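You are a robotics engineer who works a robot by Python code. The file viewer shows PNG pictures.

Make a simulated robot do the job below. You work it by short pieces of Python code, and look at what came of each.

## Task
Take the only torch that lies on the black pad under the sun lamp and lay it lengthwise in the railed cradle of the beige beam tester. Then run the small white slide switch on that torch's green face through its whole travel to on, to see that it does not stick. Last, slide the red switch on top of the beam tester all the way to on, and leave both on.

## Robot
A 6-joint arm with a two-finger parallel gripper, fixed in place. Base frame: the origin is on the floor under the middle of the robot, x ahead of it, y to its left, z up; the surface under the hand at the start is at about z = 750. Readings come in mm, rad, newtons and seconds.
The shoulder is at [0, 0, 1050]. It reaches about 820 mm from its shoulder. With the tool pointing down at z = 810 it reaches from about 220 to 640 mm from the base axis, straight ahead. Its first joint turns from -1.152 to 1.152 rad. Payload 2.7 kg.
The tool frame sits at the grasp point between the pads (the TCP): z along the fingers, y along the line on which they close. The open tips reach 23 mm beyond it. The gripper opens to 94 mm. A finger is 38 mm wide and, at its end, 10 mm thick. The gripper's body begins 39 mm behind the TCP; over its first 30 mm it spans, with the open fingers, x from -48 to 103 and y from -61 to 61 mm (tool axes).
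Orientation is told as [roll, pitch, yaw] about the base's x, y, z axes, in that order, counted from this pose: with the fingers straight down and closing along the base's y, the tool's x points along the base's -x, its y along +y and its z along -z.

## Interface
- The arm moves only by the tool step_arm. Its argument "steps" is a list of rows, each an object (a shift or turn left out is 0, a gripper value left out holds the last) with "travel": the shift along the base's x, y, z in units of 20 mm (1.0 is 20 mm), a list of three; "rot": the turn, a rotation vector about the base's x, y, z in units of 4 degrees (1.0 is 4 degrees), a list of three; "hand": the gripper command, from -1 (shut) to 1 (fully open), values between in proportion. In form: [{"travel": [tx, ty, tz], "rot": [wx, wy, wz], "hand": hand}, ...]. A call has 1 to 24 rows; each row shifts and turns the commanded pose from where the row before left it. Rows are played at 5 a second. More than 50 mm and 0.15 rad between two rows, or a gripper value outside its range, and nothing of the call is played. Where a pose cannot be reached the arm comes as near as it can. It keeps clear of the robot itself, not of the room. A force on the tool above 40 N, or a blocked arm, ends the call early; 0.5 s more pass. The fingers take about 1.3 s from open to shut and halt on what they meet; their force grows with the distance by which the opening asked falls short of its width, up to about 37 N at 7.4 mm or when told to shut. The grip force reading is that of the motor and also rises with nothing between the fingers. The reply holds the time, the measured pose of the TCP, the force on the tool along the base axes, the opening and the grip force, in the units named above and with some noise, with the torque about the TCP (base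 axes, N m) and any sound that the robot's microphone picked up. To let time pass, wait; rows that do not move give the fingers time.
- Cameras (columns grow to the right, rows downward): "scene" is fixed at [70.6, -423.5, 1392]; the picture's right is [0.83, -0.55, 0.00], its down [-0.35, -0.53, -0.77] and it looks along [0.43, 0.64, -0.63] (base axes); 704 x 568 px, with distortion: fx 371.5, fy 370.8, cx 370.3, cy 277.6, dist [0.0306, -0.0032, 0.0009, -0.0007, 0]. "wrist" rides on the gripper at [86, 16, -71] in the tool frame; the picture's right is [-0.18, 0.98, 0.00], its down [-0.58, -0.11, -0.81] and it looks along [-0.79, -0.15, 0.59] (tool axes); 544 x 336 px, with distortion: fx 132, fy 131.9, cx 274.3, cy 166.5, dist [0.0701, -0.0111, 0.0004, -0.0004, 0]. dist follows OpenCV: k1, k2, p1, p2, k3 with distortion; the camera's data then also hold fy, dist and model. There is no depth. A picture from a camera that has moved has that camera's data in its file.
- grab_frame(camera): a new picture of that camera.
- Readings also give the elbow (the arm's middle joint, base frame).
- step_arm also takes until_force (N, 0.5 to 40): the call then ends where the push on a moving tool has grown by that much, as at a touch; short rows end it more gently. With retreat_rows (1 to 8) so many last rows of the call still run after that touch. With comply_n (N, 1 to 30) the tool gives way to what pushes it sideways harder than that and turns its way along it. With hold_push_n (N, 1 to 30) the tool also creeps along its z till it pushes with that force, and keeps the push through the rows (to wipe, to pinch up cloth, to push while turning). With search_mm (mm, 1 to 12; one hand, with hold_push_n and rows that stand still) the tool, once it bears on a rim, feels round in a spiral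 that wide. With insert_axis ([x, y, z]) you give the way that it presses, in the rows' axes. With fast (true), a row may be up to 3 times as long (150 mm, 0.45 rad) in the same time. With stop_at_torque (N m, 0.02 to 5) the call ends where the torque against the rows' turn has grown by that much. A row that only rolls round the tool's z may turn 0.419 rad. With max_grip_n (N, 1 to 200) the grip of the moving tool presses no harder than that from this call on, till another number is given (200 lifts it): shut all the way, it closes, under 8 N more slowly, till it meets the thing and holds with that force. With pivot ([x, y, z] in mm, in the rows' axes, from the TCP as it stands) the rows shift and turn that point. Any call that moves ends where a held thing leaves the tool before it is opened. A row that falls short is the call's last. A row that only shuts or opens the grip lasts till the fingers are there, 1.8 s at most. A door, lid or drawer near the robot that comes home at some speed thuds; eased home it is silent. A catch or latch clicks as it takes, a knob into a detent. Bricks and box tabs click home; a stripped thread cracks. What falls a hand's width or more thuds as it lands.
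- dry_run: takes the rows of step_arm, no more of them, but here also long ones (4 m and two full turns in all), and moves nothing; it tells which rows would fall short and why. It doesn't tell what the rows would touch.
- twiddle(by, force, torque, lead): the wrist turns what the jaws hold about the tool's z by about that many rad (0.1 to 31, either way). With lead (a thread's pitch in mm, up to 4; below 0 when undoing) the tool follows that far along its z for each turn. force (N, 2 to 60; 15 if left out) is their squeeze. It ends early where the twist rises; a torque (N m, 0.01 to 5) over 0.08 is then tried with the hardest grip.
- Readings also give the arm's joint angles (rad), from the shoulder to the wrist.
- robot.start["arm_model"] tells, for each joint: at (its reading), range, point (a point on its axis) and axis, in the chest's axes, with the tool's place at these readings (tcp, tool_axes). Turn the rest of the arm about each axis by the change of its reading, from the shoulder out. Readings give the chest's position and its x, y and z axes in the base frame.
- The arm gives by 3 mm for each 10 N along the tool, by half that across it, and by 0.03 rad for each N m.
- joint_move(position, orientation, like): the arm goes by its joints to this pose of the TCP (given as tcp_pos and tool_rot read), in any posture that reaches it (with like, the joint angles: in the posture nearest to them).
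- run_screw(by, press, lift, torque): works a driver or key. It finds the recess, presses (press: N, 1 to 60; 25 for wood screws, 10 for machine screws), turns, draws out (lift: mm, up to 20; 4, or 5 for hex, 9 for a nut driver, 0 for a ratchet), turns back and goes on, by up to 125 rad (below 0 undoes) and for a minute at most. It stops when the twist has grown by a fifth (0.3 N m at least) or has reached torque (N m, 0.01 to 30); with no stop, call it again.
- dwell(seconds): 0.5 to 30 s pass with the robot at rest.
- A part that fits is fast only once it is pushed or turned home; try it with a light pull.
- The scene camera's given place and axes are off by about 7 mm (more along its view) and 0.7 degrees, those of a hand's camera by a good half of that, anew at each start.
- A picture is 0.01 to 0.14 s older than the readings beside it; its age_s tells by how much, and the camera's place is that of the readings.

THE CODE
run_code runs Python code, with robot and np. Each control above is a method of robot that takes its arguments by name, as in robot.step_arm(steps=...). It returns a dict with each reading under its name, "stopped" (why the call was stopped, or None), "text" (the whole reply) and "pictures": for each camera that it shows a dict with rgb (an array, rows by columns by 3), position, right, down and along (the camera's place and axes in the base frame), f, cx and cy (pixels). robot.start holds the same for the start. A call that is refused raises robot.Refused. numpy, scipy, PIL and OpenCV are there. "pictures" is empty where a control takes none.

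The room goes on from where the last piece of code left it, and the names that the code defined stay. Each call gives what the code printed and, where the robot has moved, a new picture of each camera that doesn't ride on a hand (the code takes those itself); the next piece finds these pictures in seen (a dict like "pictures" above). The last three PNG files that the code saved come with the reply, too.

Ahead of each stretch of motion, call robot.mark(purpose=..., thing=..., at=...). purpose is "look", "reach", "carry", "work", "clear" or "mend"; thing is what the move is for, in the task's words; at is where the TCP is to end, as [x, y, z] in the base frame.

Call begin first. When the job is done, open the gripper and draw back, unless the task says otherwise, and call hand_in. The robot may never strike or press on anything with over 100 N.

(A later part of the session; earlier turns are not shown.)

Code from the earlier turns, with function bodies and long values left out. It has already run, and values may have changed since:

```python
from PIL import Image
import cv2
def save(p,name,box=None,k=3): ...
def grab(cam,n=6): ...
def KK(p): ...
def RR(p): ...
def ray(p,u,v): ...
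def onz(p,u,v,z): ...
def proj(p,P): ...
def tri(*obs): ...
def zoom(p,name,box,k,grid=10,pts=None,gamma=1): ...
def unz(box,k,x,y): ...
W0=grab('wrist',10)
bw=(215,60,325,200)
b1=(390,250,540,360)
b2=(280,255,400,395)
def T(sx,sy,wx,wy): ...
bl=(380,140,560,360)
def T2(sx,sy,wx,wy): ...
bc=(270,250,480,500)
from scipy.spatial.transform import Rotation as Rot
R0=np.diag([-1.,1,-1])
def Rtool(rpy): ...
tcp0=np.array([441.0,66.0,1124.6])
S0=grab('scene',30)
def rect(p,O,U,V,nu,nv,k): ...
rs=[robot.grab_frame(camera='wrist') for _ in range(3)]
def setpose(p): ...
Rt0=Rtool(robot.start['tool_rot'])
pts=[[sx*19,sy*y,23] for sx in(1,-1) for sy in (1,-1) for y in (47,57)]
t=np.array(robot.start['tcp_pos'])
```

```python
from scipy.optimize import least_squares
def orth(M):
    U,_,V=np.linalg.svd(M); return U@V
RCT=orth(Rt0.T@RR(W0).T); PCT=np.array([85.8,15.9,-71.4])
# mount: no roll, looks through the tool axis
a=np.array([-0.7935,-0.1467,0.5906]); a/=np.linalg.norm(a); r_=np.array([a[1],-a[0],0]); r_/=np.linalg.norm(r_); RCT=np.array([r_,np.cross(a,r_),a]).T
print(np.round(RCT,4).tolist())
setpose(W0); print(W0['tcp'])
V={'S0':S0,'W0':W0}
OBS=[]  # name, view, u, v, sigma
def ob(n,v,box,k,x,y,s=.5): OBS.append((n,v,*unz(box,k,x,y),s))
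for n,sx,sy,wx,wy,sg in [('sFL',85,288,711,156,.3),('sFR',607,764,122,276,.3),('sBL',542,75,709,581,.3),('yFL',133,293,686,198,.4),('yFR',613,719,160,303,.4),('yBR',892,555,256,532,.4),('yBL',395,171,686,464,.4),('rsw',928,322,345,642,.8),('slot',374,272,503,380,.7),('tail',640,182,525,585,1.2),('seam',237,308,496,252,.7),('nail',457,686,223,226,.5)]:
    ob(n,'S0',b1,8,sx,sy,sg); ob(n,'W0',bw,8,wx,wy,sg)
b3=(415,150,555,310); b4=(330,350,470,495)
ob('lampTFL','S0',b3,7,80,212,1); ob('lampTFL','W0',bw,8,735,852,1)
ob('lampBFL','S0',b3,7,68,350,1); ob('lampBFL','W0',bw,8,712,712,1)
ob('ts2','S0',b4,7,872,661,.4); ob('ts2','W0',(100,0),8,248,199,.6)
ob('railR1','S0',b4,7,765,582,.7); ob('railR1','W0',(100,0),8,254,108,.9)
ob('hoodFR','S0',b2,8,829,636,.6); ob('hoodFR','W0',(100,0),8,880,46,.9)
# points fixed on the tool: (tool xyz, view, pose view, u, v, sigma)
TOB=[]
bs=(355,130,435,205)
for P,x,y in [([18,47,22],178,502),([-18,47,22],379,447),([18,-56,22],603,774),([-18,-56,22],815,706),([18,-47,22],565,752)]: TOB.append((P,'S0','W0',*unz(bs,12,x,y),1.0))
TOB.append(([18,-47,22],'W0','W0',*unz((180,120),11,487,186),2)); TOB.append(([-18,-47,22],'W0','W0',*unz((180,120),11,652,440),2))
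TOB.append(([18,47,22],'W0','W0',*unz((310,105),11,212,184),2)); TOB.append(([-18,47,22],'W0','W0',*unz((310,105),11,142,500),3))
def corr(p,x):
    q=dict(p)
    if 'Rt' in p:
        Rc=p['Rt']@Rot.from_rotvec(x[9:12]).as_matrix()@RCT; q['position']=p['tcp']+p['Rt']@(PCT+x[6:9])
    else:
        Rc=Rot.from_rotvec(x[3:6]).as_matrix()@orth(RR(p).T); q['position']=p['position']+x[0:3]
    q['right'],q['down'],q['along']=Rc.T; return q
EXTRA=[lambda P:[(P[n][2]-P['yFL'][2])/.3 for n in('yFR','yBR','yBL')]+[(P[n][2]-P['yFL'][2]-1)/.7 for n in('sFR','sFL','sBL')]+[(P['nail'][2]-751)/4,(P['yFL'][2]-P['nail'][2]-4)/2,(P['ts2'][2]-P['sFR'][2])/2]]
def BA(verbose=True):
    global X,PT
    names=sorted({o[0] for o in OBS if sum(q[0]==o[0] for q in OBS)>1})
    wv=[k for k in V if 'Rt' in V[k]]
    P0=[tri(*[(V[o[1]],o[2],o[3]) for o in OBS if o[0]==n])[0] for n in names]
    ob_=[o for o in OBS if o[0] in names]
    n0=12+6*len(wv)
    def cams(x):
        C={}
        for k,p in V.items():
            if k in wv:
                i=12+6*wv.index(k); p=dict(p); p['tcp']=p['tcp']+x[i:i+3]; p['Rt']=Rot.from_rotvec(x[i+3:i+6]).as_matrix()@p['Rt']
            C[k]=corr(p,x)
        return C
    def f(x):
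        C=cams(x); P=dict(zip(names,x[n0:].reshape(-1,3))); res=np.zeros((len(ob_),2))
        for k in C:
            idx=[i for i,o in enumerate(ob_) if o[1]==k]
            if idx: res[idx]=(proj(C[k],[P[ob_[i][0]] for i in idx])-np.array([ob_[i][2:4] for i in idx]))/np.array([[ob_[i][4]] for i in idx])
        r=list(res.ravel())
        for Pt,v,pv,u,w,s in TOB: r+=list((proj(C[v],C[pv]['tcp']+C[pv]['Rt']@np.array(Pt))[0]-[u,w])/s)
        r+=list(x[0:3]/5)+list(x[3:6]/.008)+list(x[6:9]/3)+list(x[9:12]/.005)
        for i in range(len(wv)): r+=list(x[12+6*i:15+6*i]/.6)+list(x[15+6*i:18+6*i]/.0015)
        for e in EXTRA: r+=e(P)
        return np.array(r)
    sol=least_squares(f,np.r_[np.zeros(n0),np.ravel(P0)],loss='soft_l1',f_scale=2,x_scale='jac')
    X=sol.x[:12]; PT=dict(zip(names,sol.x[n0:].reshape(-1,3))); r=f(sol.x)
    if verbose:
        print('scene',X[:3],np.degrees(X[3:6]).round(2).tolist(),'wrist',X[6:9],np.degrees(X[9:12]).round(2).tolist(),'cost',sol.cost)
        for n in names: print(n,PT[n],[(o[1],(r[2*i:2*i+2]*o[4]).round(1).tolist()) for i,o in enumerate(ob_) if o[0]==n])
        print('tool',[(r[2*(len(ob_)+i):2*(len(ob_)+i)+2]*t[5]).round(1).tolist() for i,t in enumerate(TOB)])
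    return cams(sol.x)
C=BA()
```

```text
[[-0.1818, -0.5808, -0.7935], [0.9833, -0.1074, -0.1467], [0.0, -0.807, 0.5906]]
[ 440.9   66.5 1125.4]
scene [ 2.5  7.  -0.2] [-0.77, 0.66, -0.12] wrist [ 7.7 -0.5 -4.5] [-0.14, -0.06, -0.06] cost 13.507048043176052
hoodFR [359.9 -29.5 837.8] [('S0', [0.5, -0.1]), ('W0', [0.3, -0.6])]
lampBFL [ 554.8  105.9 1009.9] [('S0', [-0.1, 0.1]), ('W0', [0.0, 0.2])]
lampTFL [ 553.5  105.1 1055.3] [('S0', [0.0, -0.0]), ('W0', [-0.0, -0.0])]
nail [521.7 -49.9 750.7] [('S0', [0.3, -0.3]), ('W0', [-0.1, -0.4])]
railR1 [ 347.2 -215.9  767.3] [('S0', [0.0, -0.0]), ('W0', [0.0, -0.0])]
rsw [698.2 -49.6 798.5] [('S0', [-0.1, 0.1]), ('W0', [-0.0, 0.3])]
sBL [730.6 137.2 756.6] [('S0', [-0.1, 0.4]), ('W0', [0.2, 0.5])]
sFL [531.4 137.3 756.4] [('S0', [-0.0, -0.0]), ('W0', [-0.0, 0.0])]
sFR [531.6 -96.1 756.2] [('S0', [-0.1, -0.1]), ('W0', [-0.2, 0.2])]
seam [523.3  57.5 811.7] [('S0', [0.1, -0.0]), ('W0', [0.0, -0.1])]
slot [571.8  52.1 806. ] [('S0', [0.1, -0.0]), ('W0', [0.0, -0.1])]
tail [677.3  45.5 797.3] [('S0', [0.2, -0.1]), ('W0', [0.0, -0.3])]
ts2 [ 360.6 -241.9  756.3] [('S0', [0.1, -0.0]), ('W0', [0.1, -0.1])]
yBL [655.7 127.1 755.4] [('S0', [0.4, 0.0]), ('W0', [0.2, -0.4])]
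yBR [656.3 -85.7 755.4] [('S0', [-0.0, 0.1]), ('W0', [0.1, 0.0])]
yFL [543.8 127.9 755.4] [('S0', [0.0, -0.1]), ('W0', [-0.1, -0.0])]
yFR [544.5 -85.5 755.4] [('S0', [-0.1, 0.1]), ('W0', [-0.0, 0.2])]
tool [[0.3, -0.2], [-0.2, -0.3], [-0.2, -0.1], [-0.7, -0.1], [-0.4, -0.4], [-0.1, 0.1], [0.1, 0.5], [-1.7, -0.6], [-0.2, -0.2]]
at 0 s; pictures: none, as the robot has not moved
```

```python
Sc=C['S0']; Wc=C['W0']
AM=robot.start['arm_model']; CH=np.array([0,0,1050.])
w6=np.array(AM['point'][5])+CH; a5=np.array(AM['axis'][4]); a6=np.array(AM['axis'][5]); up=np.cross(a5,a6)
pts=[w6+a6*s+36*(np.cos(t)*a5+np.sin(t)*up) for s in(-30,30) for t in np.linspace(0,2*np.pi,24)]+[w6-a6*33]
pts+=[w6-a5*d+up*h+a6*s for d in (30,60,90,120) for h in(-38,38) for s in(-30,30)]
pts+=[W0['tcp']+W0['Rt']@np.array(p) for p in [[x,y,z] for x in(-24,24) for y in(-43,43) for z in(-39,-90)]+[PCT+X[6:9]]+[PCT+X[6:9]+RCT@np.array([i,j,k]) for i in(-12,12) for j in(-12,12) for k in(0,-20)]]
zoom(Sc,'s1.png',(310,0,450,200),6,pts=pts)
print('post foot',onz(Sc,*unz(b1,8,752,306),755),onz(Sc,*unz(b1,8,705,272),755))
print('lamp FR bottom',onz(Sc,*unz(b3,7,482,607),1009),'BR',onz(Sc,*unz(b3,7,855,447),1009),'FRtop',onz(Sc,*unz(b3,7,510,465),1055))
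for nm,(x,y) in dict(railL0=(138,205),railL1=(526,750),railR0=(343,93),railR1=(753,589),in_NL=(150,203),in_NR=(333,98),in_SL=(537,744),in_SR=(743,595)).items(): print(nm,onz(Sc,*unz(b4,7,x,y),765))
for nm,(x,y) in dict(hoodFL=(480,818),hoodFR=(829,636),hoodBL=(240,499),hoodBR=(571,352)).items(): print(nm,onz(Sc,*unz(b2,8,x,y),837))
print('switch on torch',[onz(Wc,*unz(bw,8,x,y),782) for x,y in[(550,325),(553,370),(560,350),(541,350)]])
print('head sides',[onz(Wc,*unz(bw,8,x,y),783) for x,y in[(404,195),(573,185)]])
print('body sides',[onz(Wc,*unz(bw,8,x,y),790) for x,y in[(460,430),(554,430),(476,550),(560,550)]])
Image.fromarray(rect(Wc,[480,110,790],[1,0,0],[0,-1,0],220,110,5)).save('w1.png')
Image.fromarray(rect(Sc,[480,46,830],[np.cos(.078),-np.sin(.078),0],[0,0,-1],220,90,5)).save('s2.png')
```

```text
post foot [704.2  13.6 755. ] [703.9  33.6 755. ]
lamp FR bottom [ 557.2  -58.7 1009. ] BR [ 703.8  -60.4 1009. ] FRtop [ 551.2  -61.5 1055. ]
railL0 [274.7 -35.6 765. ]
railL1 [ 273.8 -214.8  765. ]
railR0 [344.3 -36.1 765. ]
railR1 [ 344.5 -214.9  765. ]
in_NL [277.9 -36.9 765. ]
in_NR [340.9 -36.  765. ]
in_SL [ 276.8 -215.1  765. ]
in_SR [ 341.4 -214.7  765. ]
hoodFL [261.1 -28.9 837. ]
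hoodFR [359.4 -28.6 837. ]
hoodBL [260.5  92.7 837. ]
hoodBR [359.2  92.2 837. ]
switch on torch [array([567.2,  72. , 782. ]), array([585.4,  71. , 782. ]), array([577.7,  74.7, 782. ]), array([576.3,  67.2, 782. ])]
head sides [array([512. ,  26.5, 783. ]), array([520. ,  86.1, 783. ])]
body sides [array([599.2,  29.4, 790. ]), array([606.6,  68.4, 790. ]), array([660.2,  24.9, 790. ]), array([667.6,  63.7, 790. ])]
at 0 s; pictures: s1.png, w1.png, s2.png
```

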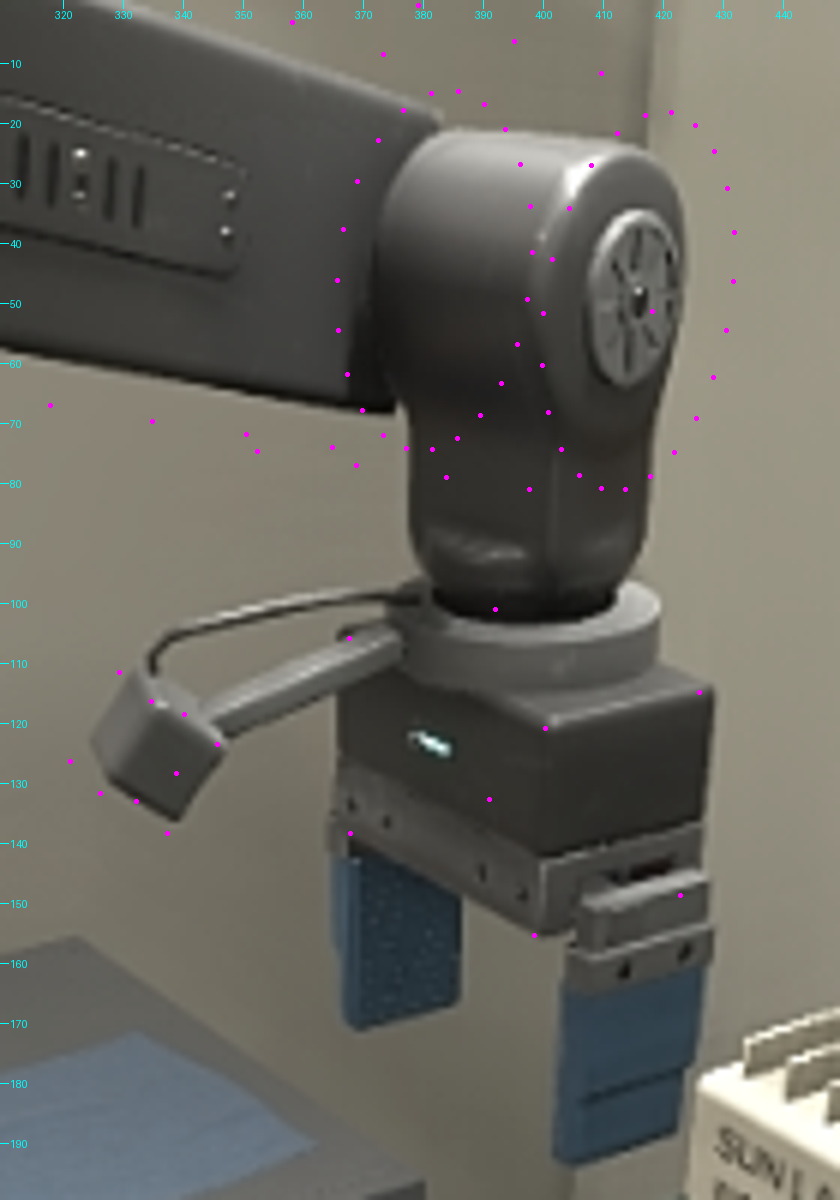

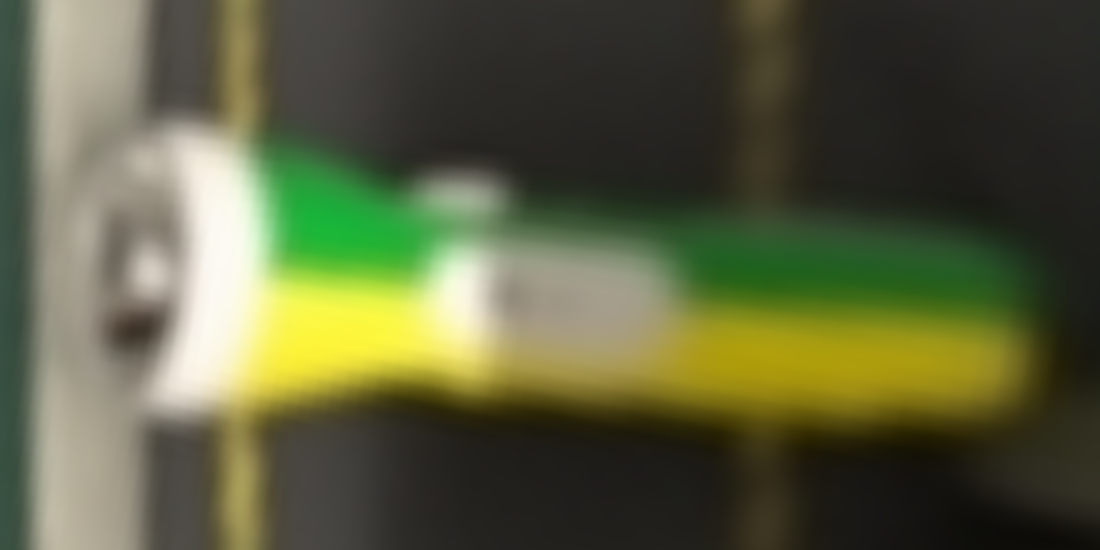

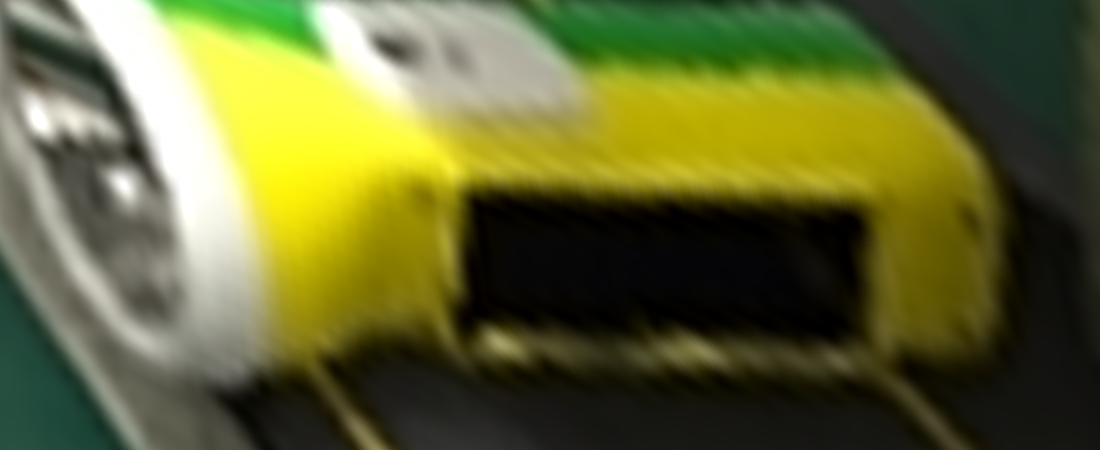

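```python
q0=np.array(AM['at']); AP=np.array(AM['point']); AA=np.array(AM['axis'])
def fk(q):
    R=np.eye(3);t=np.zeros(3);Ts=[]
    for i in range(7):
        if np.linalg.norm(AA[i])>0:
            Ri=Rot.from_rotvec(AA[i]/np.linalg.norm(AA[i])*(q[i]-q0[i])).as_matrix()
            t=t+R@(AP[i]-Ri@AP[i]);R=R@Ri
        Ts.append((R,t+CH))
    return R@np.array(AM['tcp'])+t+CH,R@orth(np.array(AM['tool_axes']).T),Ts
def ik(p,R,q):
    def f(x):
        a,b,_=fk(x); return np.r_[(a-p)/100,Rot.from_matrix(b@R.T).as_rotvec(),x[2]]
    return least_squares(f,q).x
def Rz(d): return Rot.from_euler('z',d,degrees=True).as_matrix()
def Ry(d): return Rot.from_euler('y',d,degrees=True).as_matrix()
def Rx(d): return Rot.from_euler('x',d,degrees=True).as_matrix()
def ORI(head,tilt,spin): return Rz(head)@Ry(-tilt)@Rz(spin)@R0   # fingers lean toward heading
HP=np.array([[x,y,z] for x in(-48,0,26) for y in(-61,0,61) for z in(-39,-90)]+[[x,y,23] for x in(-19,19) for y in(-57,57)]+[[x,y,z] for x in(84,120) for y in(0,36) for z in(-62,-115)],float)
FA=np.array([AP[5]-a5*d+up*h*(30+d*.04)+a6*s*30 for d in np.arange(0,200,15) for h in(-1,1) for s in(-1,0,1)])
WH=np.array([AP[5]+a6*s+29*(np.cos(t)*a5+np.sin(t)*up) for s in(-30,30) for t in np.linspace(0,2*np.pi,16)])
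BOX=dict(lamp=([551,-62,1007],[710,107,1075]),post=([703,12,750],[730,35,1010]),hood=([260,-29,750],[360,93,838]),box=([258,92,750],[362,185,872]))
def clear(q):
    p,R,Ts=fk(q); P=np.vstack([HP@R.T+p,FA@Ts[3][0].T+Ts[3][1],WH@Ts[4][0].T+Ts[4][1]])
    return {k:int(np.linalg.norm(np.maximum(0,np.maximum(np.array(lo)-P,P-np.array(hi))),axis=1).min()) for k,(lo,hi) in BOX.items()}
def rows_of(p,R,path):
    rows=[]
    for it in path:
        r={'travel':((np.array(it[0])-p)/20).tolist(),'rot':(np.degrees(Rot.from_matrix(it[1]@R.T).as_rotvec())/4).tolist()}
        if len(it)>2 and it[2] is not None: r['hand']=float(it[2])
        rows.append(r);p=np.array(it[0],float);R=it[1]
    return rows
def check(path,q,every=1):
    for i,it in enumerate(path):
        q=ik(np.array(it[0]),it[1],q)
        if i%every==0 or i==len(path)-1: print(i,np.array(it[0]),q.round(2).tolist(),clear(q))
    return q
def ease(n,a=.25):
    t=(np.arange(n)+.5)/n; v=np.minimum(1,np.minimum(t,1-t)/a); return np.cumsum(v)/v.sum()
def bez(P,s):
    P=[np.array(p,float) for p in P]
    while len(P)>1: P=[a*(1-s)+b*s for a,b in zip(P[:-1],P[1:])]
    return P[0]
cp=np.array([441.,66.3,1125.]); cR=R0.copy()
pathA=[(bez([cp,[400,75,1020],[410,125,890],[470,115,868]],s),ORI(-4.5*s,26*s,176*s)) for s in ease(24,.13)]
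qA=check(pathA,q0,2)
pathB=[(bez([[470,115,868],[520,90,860],[570,52,870],[607,49,798]],s),ORI(-4.5,26,176+4*s)) for s in ease(8)]
qB=check(pathB,qA)
rows=rows_of(cp,cR,pathA); print(max(np.linalg.norm(r['rot'])*4 for r in rows))
print(robot.dry_run(steps=rows)['text'])
print(robot.dry_run(steps=rows_of(cp,cR,pathA[1::2]+pathB))['text'])
```

```text
0 [ 440.1   66.5 1122.6] [-0.26, 0.31, -0.0, 1.51, -0.0, 1.32, 0.24] {'lamp': 93, 'post': 258, 'hood': 268, 'box': 234}
2 [ 433.2   68.7 1102.9] [-0.27, 0.29, 0.0, 1.6, -0.01, 1.22, 0.07] {'lamp': 86, 'post': 249, 'hood': 246, 'box': 211}
4 [ 424.9   73.5 1071.6] [-0.29, 0.27, -0.0, 1.73, -0.03, 1.07, -0.19] {'lamp': 71, 'post': 235, 'hood': 209, 'box': 174}
6 [ 419.3   79.7 1040.2] [-0.32, 0.28, 0.0, 1.84, -0.05, 0.92, -0.43] {'lamp': 61, 'post': 228, 'hood': 173, 'box': 139}
8 [ 416.6   86.8 1009.2] [-0.34, 0.3, 0.0, 1.92, -0.08, 0.77, -0.67] {'lamp': 65, 'post': 228, 'hood': 139, 'box': 104}
10 [416.6  94.1 979.5] [-0.37, 0.34, -0.0, 1.99, -0.14, 0.63, -0.88] {'lamp': 76, 'post': 232, 'hood': 106, 'box': 73}
12 [419.4 101.1 951.8] [-0.39, 0.39, 0.0, 2.03, -0.22, 0.5, -1.07] {'lamp': 80, 'post': 227, 'hood': 78, 'box': 43}
14 [424.9 107.4 926.6] [-0.4, 0.45, -0.0, 2.07, -0.35, 0.38, -1.22] {'lamp': 77, 'post': 226, 'hood': 52, 'box': 19}
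16 [433.3 112.4 904.8] [-0.4, 0.51, 0.0, 2.09, -0.57, 0.27, -1.28] {'lamp': 72, 'post': 222, 'hood': 37, 'box': 24}
18 [444.4 115.5 887.1] [-0.37, 0.57, 0.0, 2.12, -0.97, 0.19, -1.19] {'lamp': 47, 'post': 192, 'hood': 48, 'box': 24}
20 [458.3 116.2 874.1] [-0.31, 0.62, 0.0, 2.11, -1.48, 0.16, -1.03] {'lamp': 33, 'post': 172, 'hood': 50, 'box': 27}
22 [468.6 115.2 868.5] [-0.28, 0.65, -0.0, 2.09, -1.71, 0.16, -1.01] {'lamp': 25, 'post': 163, 'hood': 57, 'box': 47}
23 [470. 115. 868.] [-0.28, 0.65, -0.0, 2.08, -1.73, 0.16, -1.02] {'lamp': 24, 'post': 161, 'hood': 59, 'box': 49}
0 [476.2 111.8 867.1] [-0.27, 0.67, 0.0, 2.06, -1.69, 0.15, -1.07] {'lamp': 18, 'post': 154, 'hood': 63, 'box': 55}
1 [494.9 101.6 865. ] [-0.26, 0.7, -0.0, 2.0, -1.52, 0.15, -1.26] {'lamp': 0, 'post': 134, 'hood': 77, 'box': 73}
2 [519.5  87.4 862.3] [-0.25, 0.75, 0.0, 1.9, -1.2, 0.15, -1.61] {'lamp': 0, 'post': 108, 'hood': 99, 'box': 90}
3 [543.4  73.8 857. ] [-0.23, 0.81, -0.0, 1.78, -0.87, 0.18, -1.96] {'lamp': 0, 'post': 83, 'hood': 121, 'box': 109}
4 [566.1  61.9 846.4] [-0.21, 0.88, -0.0, 1.66, -0.66, 0.21, -2.2] {'lamp': 4, 'post': 59, 'hood': 135, 'box': 122}
5 [587.5  53.2 827.6] [-0.2, 0.97, -0.0, 1.53, -0.54, 0.23, -2.35] {'lamp': 6, 'post': 36, 'hood': 148, 'box': 129}
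6 [602.3  49.6 806.6] [-0.19, 1.06, 0.0, 1.43, -0.49, 0.25, -2.42] {'lamp': 12, 'post': 21, 'hood': 151, 'box': 130}
7 [607.  49. 798.] [-0.18, 1.09, 0.0, 1.39, -0.48, 0.25, -2.44] {'lamp': 19, 'post': 17, 'hood': 149, 'box': 129}
8.32368346650601
every row is in reach
every row is in reach
at 0 s; pictures: scene
```

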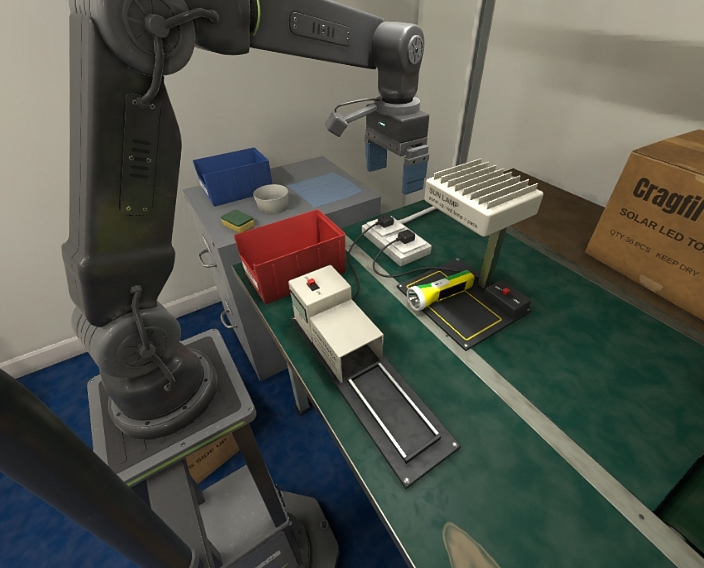

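```python
pA=[472,112,848]
pathA=[(bez([cp,[425,75,1000],[435,115,870],pA],s),ORI(-4.5*s,12*s,176*s)) for s in ease(24,.13)]
qA=check(pathA,q0,2)
pathB=[(bez([pA,[485,40,842],[545,54,832],[585,51,830],[607,49,798]],s),ORI(-4.5,12+14*min(1,s*1.2),176+4*min(1,2*s))) for s in ease(10)]
qB=check(pathB,qA)
pathC=[(bez([[607,49,798],[590,50,840],[480,30,825],[430,-137,850],[309,-137,835]],s),ORI(-4.5-85.5*np.clip((s-.2)/.7,0,1),26,180)) for s in ease(16)]
qC=check(pathC+[([309,-137,798],ORI(-90,26,180)),([309,-110,798],ORI(-90,10,180))],qB)
rows=rows_of(cp,cR,pathA); print(max(np.linalg.norm(r['rot'])*4 for r in rows))
print(robot.dry_run(steps=rows)['text'])
```

```text
0 [ 440.6   66.5 1122.1] [-0.26, 0.31, -0.0, 1.51, -0.0, 1.32, 0.24] {'lamp': 93, 'post': 257, 'hood': 268, 'box': 234}
2 [ 438.1   68.5 1099.1] [-0.27, 0.31, 0.0, 1.58, -0.0, 1.23, 0.06] {'lamp': 82, 'post': 243, 'hood': 243, 'box': 208}
4 [ 435.2   72.8 1063.3] [-0.28, 0.33, 0.0, 1.68, -0.01, 1.1, -0.21] {'lamp': 54, 'post': 219, 'hood': 204, 'box': 169}
6 [ 433.8   78.2 1028.3] [-0.3, 0.36, -0.0, 1.75, -0.02, 0.98, -0.47] {'lamp': 42, 'post': 206, 'hood': 166, 'box': 131}
8 [433.8  84.2 994.6] [-0.31, 0.4, -0.0, 1.8, -0.03, 0.86, -0.73] {'lamp': 43, 'post': 207, 'hood': 130, 'box': 96}
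10 [435.3  90.4 962.8] [-0.33, 0.46, 0.0, 1.84, -0.05, 0.75, -0.99] {'lamp': 52, 'post': 215, 'hood': 97, 'box': 64}
12 [438.3  96.6 933.6] [-0.34, 0.52, -0.0, 1.86, -0.07, 0.66, -1.24] {'lamp': 60, 'post': 209, 'hood': 71, 'box': 38}
14 [442.7 102.2 907.5] [-0.35, 0.58, -0.0, 1.87, -0.1, 0.57, -1.49] {'lamp': 54, 'post': 209, 'hood': 47, 'box': 24}
16 [448.6 106.9 885.2] [-0.36, 0.64, -0.0, 1.86, -0.13, 0.51, -1.74] {'lamp': 49, 'post': 193, 'hood': 39, 'box': 34}
18 [455.9 110.3 867.2] [-0.37, 0.69, -0.0, 1.84, -0.17, 0.45, -1.99] {'lamp': 22, 'post': 163, 'hood': 51, 'box': 24}
20 [464.7 112.  854.1] [-0.37, 0.73, -0.0, 1.82, -0.21, 0.42, -2.24] {'lamp': 17, 'post': 144, 'hood': 52, 'box': 37}
22 [471.2 112.1 848.5] [-0.36, 0.76, -0.0, 1.81, -0.23, 0.4, -2.4] {'lamp': 21, 'post': 136, 'hood': 59, 'box': 54}
23 [472. 112. 848.] [-0.36, 0.76, 0.0, 1.8, -0.23, 0.4, -2.43] {'lamp': 21, 'post': 135, 'hood': 61, 'box': 55}
0 [473.6 104.8 847.4] [-0.35, 0.76, 0.0, 1.81, -0.24, 0.38, -2.44] {'lamp': 21, 'post': 133, 'hood': 61, 'box': 56}
1 [480.3  86.9 845.3] [-0.31, 0.76, 0.0, 1.82, -0.27, 0.35, -2.46] {'lamp': 21, 'post': 126, 'hood': 65, 'box': 62}
2 [496.8  67.6 841.4] [-0.26, 0.79, 0.0, 1.79, -0.31, 0.31, -2.49] {'lamp': 21, 'post': 110, 'hood': 78, 'box': 79}
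3 [517.3  57.6 837.4] [-0.23, 0.83, -0.0, 1.74, -0.34, 0.28, -2.5] {'lamp': 22, 'post': 92, 'hood': 96, 'box': 93}
4 [539.3  53.1 832.9] [-0.21, 0.87, 0.0, 1.67, -0.39, 0.27, -2.49] {'lamp': 24, 'post': 73, 'hood': 116, 'box': 109}
5 [560.8  51.4 827.4] [-0.2, 0.92, -0.0, 1.61, -0.44, 0.25, -2.45] {'lamp': 19, 'post': 56, 'hood': 129, 'box': 123}
6 [580.2  50.7 820.1] [-0.19, 0.98, -0.0, 1.54, -0.51, 0.23, -2.39] {'lamp': 11, 'post': 41, 'hood': 141, 'box': 124}
7 [596.5  49.8 809.7] [-0.19, 1.03, 0.0, 1.47, -0.53, 0.23, -2.38] {'lamp': 11, 'post': 27, 'hood': 147, 'box': 127}
8 [604.6  49.2 801.2] [-0.18, 1.07, -0.0, 1.41, -0.49, 0.24, -2.43] {'lamp': 17, 'post': 19, 'hood': 149, 'box': 129}
9 [607.  49. 798.] [-0.18, 1.09, -0.0, 1.39, -0.48, 0.25, -2.44] {'lamp': 19, 'post': 17, 'hood': 149, 'box': 129}
0 [606.2  49.  799.7] [-0.18, 1.08, -0.0, 1.4, -0.48, 0.25, -2.44] {'lamp': 18, 'post': 18, 'hood': 150, 'box': 129}
1 [603.2  48.9 804.4] [-0.18, 1.06, -0.0, 1.42, -0.49, 0.24, -2.43] {'lamp': 14, 'post': 20, 'hood': 150, 'box': 130}
2 [596.2  47.9 811.1] [-0.18, 1.03, -0.0, 1.47, -0.52, 0.23, -2.4] {'lamp': 10, 'post': 27, 'hood': 148, 'box': 128}
3 [582.8  44.2 818.2] [-0.18, 0.98, -0.0, 1.56, -0.61, 0.19, -2.31] {'lamp': 13, 'post': 39, 'hood': 140, 'box': 120}
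4 [563.6  36.  824. ] [-0.15, 0.92, 0.0, 1.7, -1.03, 0.17, -1.82] {'lamp': 27, 'post': 60, 'hood': 120, 'box': 106}
5 [541.5  23.1 828.2] [-0.13, 0.87, 0.0, 1.81, -1.29, 0.22, -1.4] {'lamp': 22, 'post': 87, 'hood': 96, 'box': 103}
6 [517.5   5.6 831.4] [-0.12, 0.82, 0.0, 1.89, -1.37, 0.28, -1.17] {'lamp': 19, 'post': 125, 'hood': 74, 'box': 97}
7 [492.2 -16.  833.9] [-0.1, 0.78, 0.0, 1.97, -1.39, 0.33, -1.0] {'lamp': 23, 'post': 152, 'hood': 47, 'box': 89}
8 [466.1 -40.6 836.1] [-0.07, 0.75, -0.0, 2.04, -1.37, 0.38, -0.87] {'lamp': 56, 'post': 179, 'hood': 24, 'box': 89}
9 [438.9 -66.8 838. ] [-0.03, 0.72, -0.0, 2.11, -1.34, 0.41, -0.77] {'lamp': 101, 'post': 214, 'hood': 19, 'box': 97}
10 [410.5 -92.3 839.3] [0.02, 0.69, 0.0, 2.17, -1.3, 0.44, -0.67] {'lamp': 115, 'post': 249, 'hood': 29, 'box': 111}
11 [ 380.  -114.6  839.7] [0.07, 0.66, 0.0, 2.23, -1.26, 0.47, -0.58] {'lamp': 138, 'post': 276, 'hood': 32, 'box': 128}
12 [ 351.  -129.2  838.8] [0.11, 0.64, -0.0, 2.29, -1.25, 0.48, -0.48] {'lamp': 160, 'post': 296, 'hood': 42, 'box': 141}
13 [ 328.5 -135.3  837.1] [0.15, 0.61, -0.0, 2.37, -1.39, 0.46, -0.37] {'lamp': 185, 'post': 320, 'hood': 47, 'box': 146}
14 [ 314.  -136.9  835.6] [0.18, 0.6, -0.0, 2.42, -1.49, 0.45, -0.29] {'lamp': 201, 'post': 334, 'hood': 49, 'box': 148}
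15 [ 309. -137.  835.] [0.19, 0.6, 0.0, 2.43, -1.53, 0.45, -0.26] {'lamp': 205, 'post': 339, 'hood': 49, 'box': 148}
16 [ 309 -137  798] [0.23, 0.72, -0.0, 2.4, -1.76, 0.45, -0.04] {'lamp': 213, 'post': 339, 'hood': 32, 'box': 143}
17 [ 309 -110  798] [0.23, 0.68, -0.0, 2.4, -1.43, 0.17, -0.38] {'lamp': 206, 'post': 338, 'hood': 26, 'box': 139}
8.235793698790442
every row is in reach
at 0 s; pictures: scene
```

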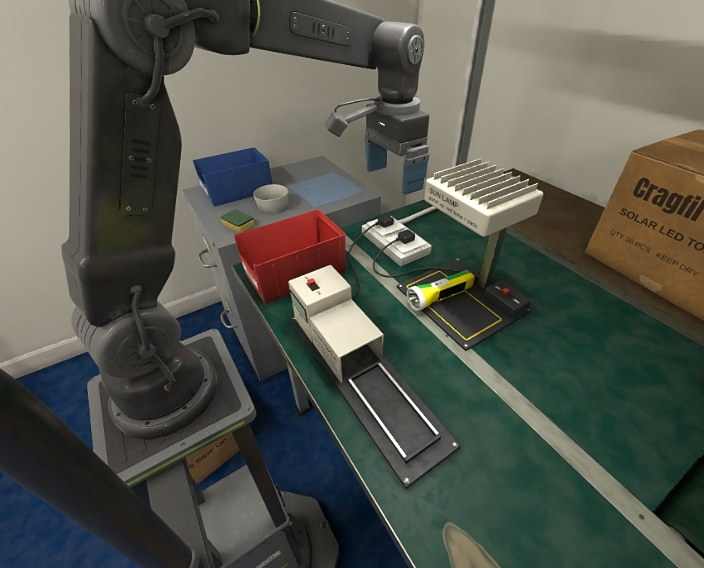

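```python
print('plug',tri((Sc,406.5,234.5),(Wc,343,115)),tri((Sc,385.5,219),(Wc,379,109)))
pA=[515,168,853]
pathA=[(bez([cp,[425,85,1010],[435,175,880],pA],s),ORI(-4.5*s,14*s,176*s)) for s in ease(24,.13)]
qA=check(pathA,q0,2)
pathB=[(bez([pA,[535,120,853],[545,54,853],[562,52,838]],s),ORI(-4.5,14+12*min(1,s*1.2),176+4*min(1,2*s))) for s in ease(7)]
qB=check(pathB+[([585,50.5,818],ORI(-4.5,26,180))],qA)
rows=rows_of(cp,cR,pathA); print(max(np.linalg.norm(r['rot'])*4 for r in rows))
print(robot.dry_run(steps=rows)['text'])
```

```text
plug (array([641.5, 257.5, 805.6]), [0.1, 0.1]) (array([644. , 361.7, 803. ]), [0.8, 0.8])
0 [ 440.6   66.7 1122.4] [-0.26, 0.31, 0.0, 1.51, -0.0, 1.32, 0.24] {'lamp': 93, 'post': 258, 'hood': 268, 'box': 234}
2 [ 438.1   71.1 1101. ] [-0.27, 0.31, -0.0, 1.58, -0.0, 1.24, 0.07] {'lamp': 82, 'post': 244, 'hood': 246, 'box': 210}
4 [ 435.4   80.6 1067.4] [-0.3, 0.33, -0.0, 1.67, -0.01, 1.11, -0.19] {'lamp': 57, 'post': 222, 'hood': 209, 'box': 173}
6 [ 434.6   92.5 1034.1] [-0.33, 0.36, -0.0, 1.73, -0.03, 0.99, -0.44] {'lamp': 42, 'post': 211, 'hood': 173, 'box': 137}
8 [ 435.8  105.8 1001.7] [-0.36, 0.41, 0.0, 1.78, -0.04, 0.88, -0.68] {'lamp': 43, 'post': 214, 'hood': 138, 'box': 103}
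10 [439.3 119.8 970.7] [-0.39, 0.47, 0.0, 1.8, -0.07, 0.77, -0.92] {'lamp': 56, 'post': 216, 'hood': 107, 'box': 72}
12 [445.4 133.6 941.9] [-0.42, 0.54, -0.0, 1.8, -0.09, 0.69, -1.15] {'lamp': 52, 'post': 213, 'hood': 82, 'box': 48}
14 [454.2 146.1 915.8] [-0.44, 0.61, -0.0, 1.78, -0.13, 0.61, -1.39] {'lamp': 58, 'post': 217, 'hood': 72, 'box': 38}
16 [465.9 156.7 893. ] [-0.45, 0.68, 0.0, 1.75, -0.17, 0.56, -1.63] {'lamp': 35, 'post': 179, 'hood': 73, 'box': 49}
18 [481.  164.3 874.2] [-0.46, 0.75, -0.0, 1.69, -0.2, 0.53, -1.88] {'lamp': 0, 'post': 152, 'hood': 85, 'box': 45}
20 [499.4 168.1 860. ] [-0.45, 0.82, 0.0, 1.62, -0.23, 0.51, -2.14] {'lamp': 11, 'post': 133, 'hood': 87, 'box': 65}
22 [513.2 168.1 853.6] [-0.44, 0.86, -0.0, 1.57, -0.25, 0.51, -2.32] {'lamp': 15, 'post': 124, 'hood': 99, 'box': 85}
23 [515. 168. 853.] [-0.44, 0.87, -0.0, 1.56, -0.25, 0.51, -2.35] {'lamp': 17, 'post': 123, 'hood': 101, 'box': 88}
0 [518.2 160.1 853. ] [-0.43, 0.86, 0.0, 1.58, -0.26, 0.49, -2.35] {'lamp': 13, 'post': 117, 'hood': 102, 'box': 92}
1 [526.7 135.2 852.8] [-0.38, 0.85, 0.0, 1.61, -0.32, 0.43, -2.37] {'lamp': 9, 'post': 99, 'hood': 109, 'box': 100}
2 [535.5 106.2 852. ] [-0.32, 0.84, -0.0, 1.65, -0.4, 0.35, -2.38] {'lamp': 6, 'post': 83, 'hood': 116, 'box': 109}
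3 [543.6  80.5 849.8] [-0.27, 0.84, -0.0, 1.69, -0.51, 0.27, -2.33] {'lamp': 4, 'post': 75, 'hood': 123, 'box': 111}
4 [551.8  61.4 845.8] [-0.21, 0.85, 0.0, 1.73, -0.73, 0.19, -2.15] {'lamp': 5, 'post': 72, 'hood': 125, 'box': 115}
5 [559.3  52.9 840.3] [-0.19, 0.88, 0.0, 1.71, -0.78, 0.17, -2.12] {'lamp': 10, 'post': 64, 'hood': 128, 'box': 113}
6 [562.  52. 838.] [-0.19, 0.89, -0.0, 1.69, -0.76, 0.17, -2.15] {'lamp': 13, 'post': 61, 'hood': 129, 'box': 114}
7 [585.   50.5 818. ] [-0.19, 0.99, -0.0, 1.55, -0.6, 0.21, -2.31] {'lamp': 12, 'post': 38, 'hood': 142, 'box': 120}
8.244439983318099
every row is in reach
at 0 s; pictures: scene
```

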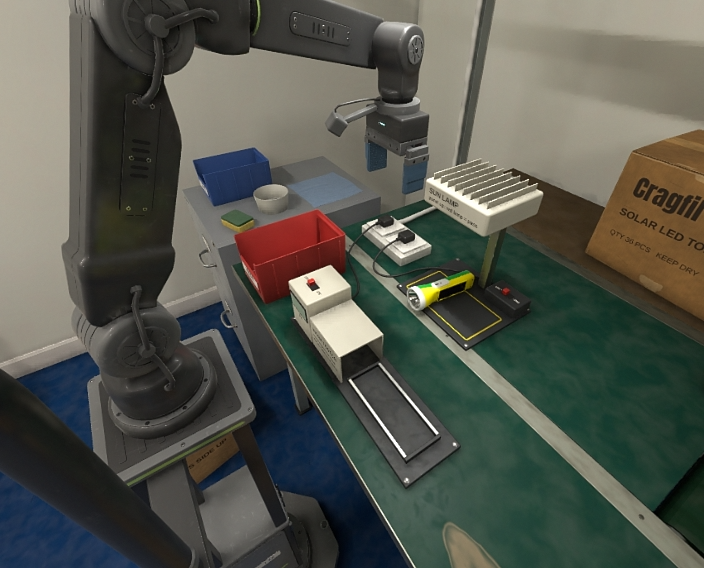

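```python
pA=[492,160,838]
pathA=[(bez([cp,[425,85,985],[440,165,845],pA],s),ORI(-4.5*s,18*s*s,176*s)) for s in ease(24,.13)]
qA=check(pathA,q0,1)
pathB=[(bez([pA,[490,80,840],[505,55,838],[560,52,828]],s),ORI(-4.5,18+8*s*s,176+4*min(1,2*s))) for s in ease(8)]
qB=check(pathB+[([585,50.5,812],ORI(-4.5,26,180))],qA)
rows=rows_of(cp,cR,pathA); print(max(np.linalg.norm(r['rot'])*4 for r in rows))
```

```text
0 [ 440.6   66.7 1121.8] [-0.26, 0.31, 0.0, 1.51, 0.0, 1.32, 0.24] {'lamp': 93, 'post': 257, 'hood': 268, 'box': 234}
1 [ 439.6   68.2 1112.1] [-0.26, 0.32, -0.0, 1.53, -0.0, 1.29, 0.17] {'lamp': 88, 'post': 251, 'hood': 258, 'box': 223}
2 [ 438.1   71.  1096. ] [-0.27, 0.32, 0.0, 1.57, -0.0, 1.24, 0.06] {'lamp': 80, 'post': 240, 'hood': 241, 'box': 206}
3 [ 436.7   75.1 1076.1] [-0.28, 0.34, -0.0, 1.62, -0.0, 1.18, -0.07] {'lamp': 63, 'post': 226, 'hood': 220, 'box': 184}
4 [ 435.6   79.9 1056.4] [-0.29, 0.35, 0.0, 1.66, -0.0, 1.12, -0.2] {'lamp': 49, 'post': 214, 'hood': 199, 'box': 163}
5 [ 435.1   85.1 1036.9] [-0.3, 0.38, 0.0, 1.69, -0.01, 1.06, -0.33] {'lamp': 41, 'post': 207, 'hood': 179, 'box': 143}
6 [ 434.9   90.8 1017.9] [-0.32, 0.4, 0.0, 1.72, -0.01, 1.0, -0.46] {'lamp': 39, 'post': 203, 'hood': 159, 'box': 123}
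7 [435.2  96.8 999.3] [-0.33, 0.43, 0.0, 1.75, -0.01, 0.94, -0.58] {'lamp': 39, 'post': 203, 'hood': 139, 'box': 104}
8 [436.  103.  981.4] [-0.35, 0.46, 0.0, 1.77, -0.02, 0.88, -0.71] {'lamp': 40, 'post': 208, 'hood': 121, 'box': 85}
9 [437.2 109.4 964. ] [-0.36, 0.49, -0.0, 1.78, -0.03, 0.82, -0.83] {'lamp': 49, 'post': 216, 'hood': 103, 'box': 67}
10 [438.9 115.7 947.4] [-0.37, 0.52, 0.0, 1.79, -0.04, 0.77, -0.95] {'lamp': 57, 'post': 216, 'hood': 86, 'box': 52}
11 [441.  122.  931.6] [-0.39, 0.56, 0.0, 1.79, -0.05, 0.72, -1.07] {'lamp': 57, 'post': 213, 'hood': 72, 'box': 39}
12 [443.6 128.2 916.8] [-0.4, 0.59, 0.0, 1.8, -0.07, 0.67, -1.19] {'lamp': 53, 'post': 213, 'hood': 60, 'box': 30}
13 [446.7 134.1 902.9] [-0.41, 0.63, 0.0, 1.8, -0.08, 0.62, -1.3] {'lamp': 52, 'post': 214, 'hood': 53, 'box': 27}
14 [450.2 139.6 890.1] [-0.43, 0.66, 0.0, 1.79, -0.11, 0.58, -1.41] {'lamp': 58, 'post': 217, 'hood': 53, 'box': 31}
15 [454.3 144.7 878.5] [-0.44, 0.69, 0.0, 1.79, -0.14, 0.54, -1.52] {'lamp': 57, 'post': 201, 'hood': 57, 'box': 35}
16 [458.8 149.2 868.2] [-0.44, 0.72, 0.0, 1.78, -0.17, 0.5, -1.62] {'lamp': 42, 'post': 184, 'hood': 59, 'box': 25}
17 [463.8 153.1 859.2] [-0.45, 0.75, -0.0, 1.78, -0.22, 0.46, -1.72] {'lamp': 31, 'post': 171, 'hood': 64, 'box': 21}
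18 [469.3 156.2 851.7] [-0.45, 0.77, 0.0, 1.77, -0.27, 0.42, -1.81] {'lamp': 24, 'post': 161, 'hood': 62, 'box': 25}
19 [475.3 158.5 845.7] [-0.46, 0.79, -0.0, 1.77, -0.33, 0.39, -1.9] {'lamp': 23, 'post': 155, 'hood': 58, 'box': 34}
20 [481.8 159.9 841.3] [-0.46, 0.81, 0.0, 1.76, -0.4, 0.36, -1.97] {'lamp': 26, 'post': 150, 'hood': 59, 'box': 45}
21 [487.3 160.2 839. ] [-0.45, 0.82, -0.0, 1.76, -0.46, 0.34, -2.03] {'lamp': 25, 'post': 145, 'hood': 64, 'box': 54}
22 [490.8 160.1 838.2] [-0.45, 0.82, -0.0, 1.76, -0.5, 0.32, -2.06] {'lamp': 23, 'post': 143, 'hood': 69, 'box': 58}
23 [492. 160. 838.] [-0.45, 0.82, 0.0, 1.76, -0.52, 0.32, -2.07] {'lamp': 23, 'post': 142, 'hood': 70, 'box': 59}
0 [491.8 150.3 838.2] [-0.43, 0.82, -0.0, 1.78, -0.52, 0.31, -2.09] {'lamp': 23, 'post': 138, 'hood': 69, 'box': 60}
1 [492.5 124.4 838.6] [-0.38, 0.8, 0.0, 1.82, -0.53, 0.27, -2.14] {'lamp': 22, 'post': 127, 'hood': 71, 'box': 64}
2 [496.5  97.1 838.5] [-0.32, 0.79, -0.0, 1.84, -0.56, 0.24, -2.19] {'lamp': 20, 'post': 118, 'hood': 75, 'box': 70}
3 [504.6  77.1 837.5] [-0.27, 0.8, -0.0, 1.84, -0.6, 0.21, -2.22] {'lamp': 20, 'post': 109, 'hood': 83, 'box': 75}
4 [517.5  63.6 835.5] [-0.23, 0.82, -0.0, 1.82, -0.68, 0.18, -2.18] {'lamp': 20, 'post': 99, 'hood': 95, 'box': 86}
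5 [535.7  55.5 832.4] [-0.2, 0.85, -0.0, 1.78, -0.79, 0.16, -2.1] {'lamp': 21, 'post': 83, 'hood': 107, 'box': 101}
6 [553.3  52.5 829.2] [-0.18, 0.89, -0.0, 1.73, -0.89, 0.14, -2.02] {'lamp': 22, 'post': 68, 'hood': 118, 'box': 103}
7 [560.  52. 828.] [-0.18, 0.9, 0.0, 1.71, -0.93, 0.14, -1.99] {'lamp': 23, 'post': 63, 'hood': 123, 'box': 104}
8 [585.   50.5 812. ] [-0.19, 1.0, 0.0, 1.55, -0.64, 0.19, -2.27] {'lamp': 17, 'post': 38, 'hood': 136, 'box': 116}
8.366244328454467
at 0 s; pictures: none, as the robot has not moved
```

```python
def go(path,**kw):
    global cp,cR,last
    r=robot.step_arm(steps=rows_of(cp,cR,path),**kw); last=r
    print(r['text'])
    if r['stopped']: cp=np.array(r['tcp_pos']); cR=Rtool(r['tool_rot'])
    else: cp=np.array(path[-1][0],float); cR=path[-1][1]
    print('pos err',np.array(r['tcp_pos'])-path[-1][0],'rot err deg',np.degrees(Rot.from_matrix(Rtool(r['tool_rot'])@path[-1][1].T).as_rotvec()))
    return r
robot.mark(purpose='reach',thing='torch on the black pad',at=[607,49,798])
go(pathA)
W1=setpose(grab('wrist',10)); S1=grab('scene',8); V['W1']=W1
print(W1['tcp'])
save(W1,'w.png',k=2.5)
zoom(S1,'s1.png',(300,120,550,360),4)
```

```text
clock: 5.3
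tcp_pos: [492.3, 159.7, 838.6]
tool_rot: [-0.022, 0.313, 2.991]
contact_force: [0.2, 0.0, 0.7]
ft_torque: [0.01, 0.03, 0.01]
gripper_width: 94.2
finger_force: 0.1
joint angles: [-0.445, 0.826, 0.0, 1.763, -0.515, 0.318, -2.079]
elbow: [227.9, 107.3, 1244.7]
joints allow a turn about the tool's z of: [5.061, -0.873]
chest position: [-0.3, -0.6, 1049.9]
chest axes: [[1.0, 0.0, 0.0], [0.0, 1.0, 0.0], [0.0, 0.0, 1.0]]
pos err [ 0.3 -0.3  0.6] rot err deg [-0.   0.   0.1]
[493.2 160.2 838. ]
at 5 s; pictures: scene, w.png, s1.png
```

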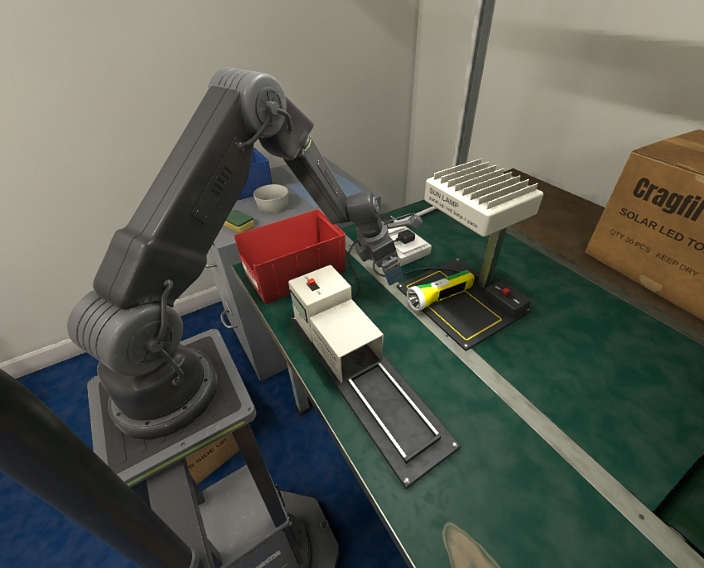

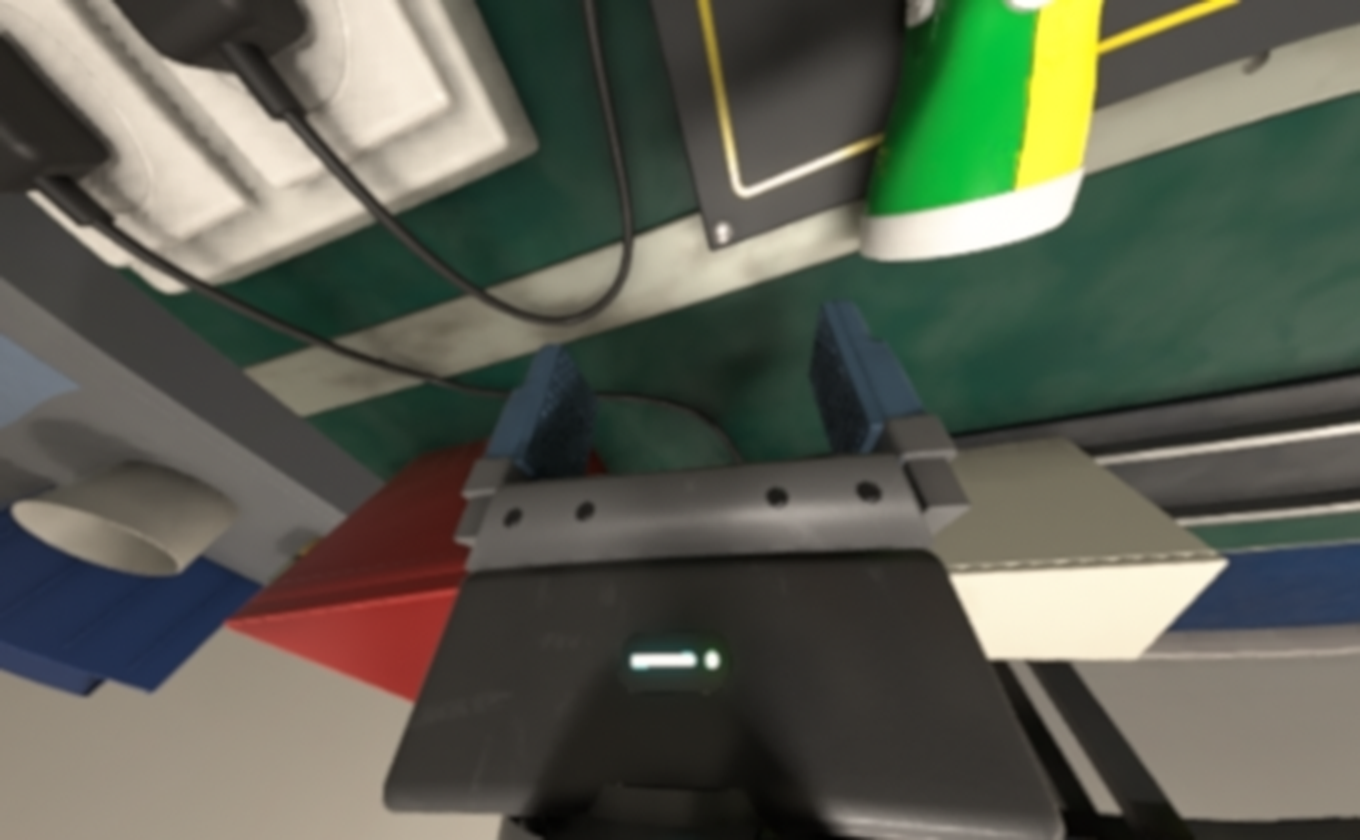

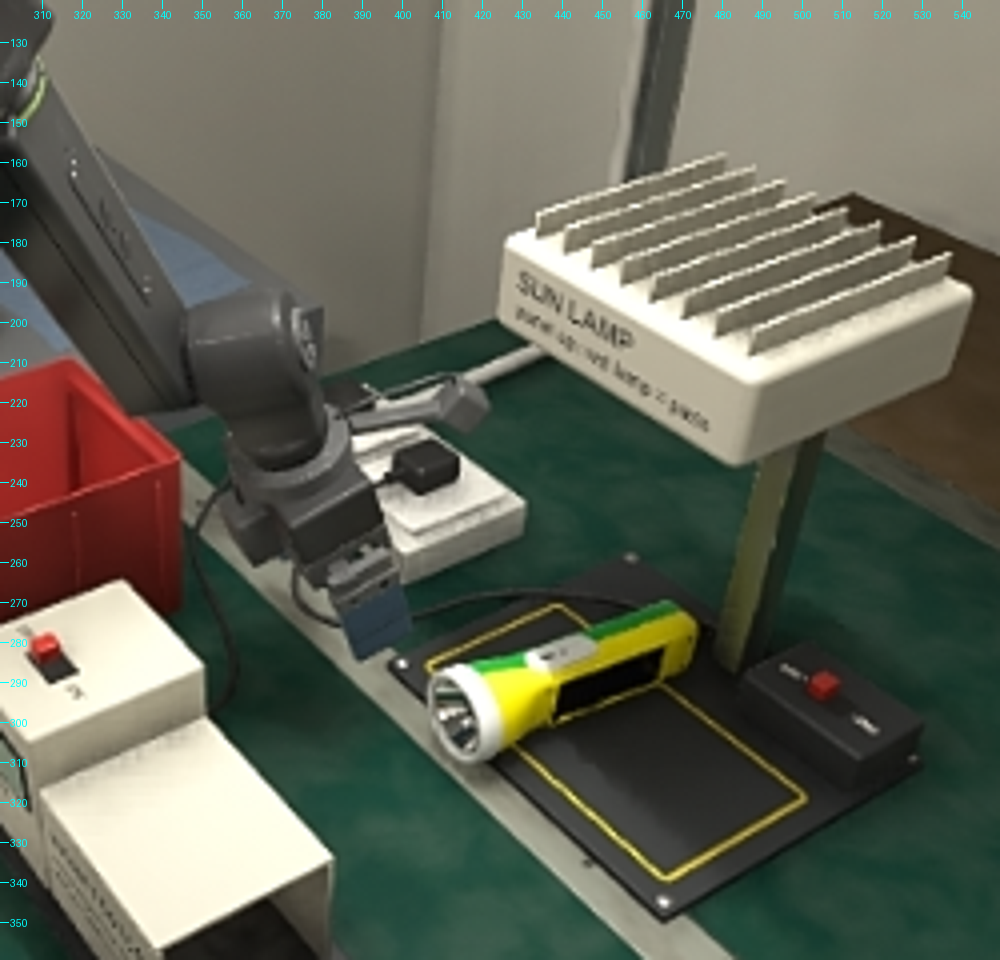

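```python
W1c=corr(W1,X)
zoom(W1c,'w1.png',(270,0,450,115),7,pts=[PT[n] for n in('sFL','yFL','seam')],gamma=.8)
zoom(W1c,'w2.png',(400,0,544,270),4.5,pts=[PT[n] for n in('nail','hoodFR')])
zoom(corr(S1,X),'s1.png',(345,200,430,295),11,pts=[W1['tcp']+W1['Rt']@np.array(p) for p in [[18,56,22],[-18,56,22],[-48,12,-39],[-48,12,-69],[-48,12,-90],PCT+X[6:9]]],gamma=.7)
```

```text
at 5 s; pictures: w1.png, w2.png, s1.png
```

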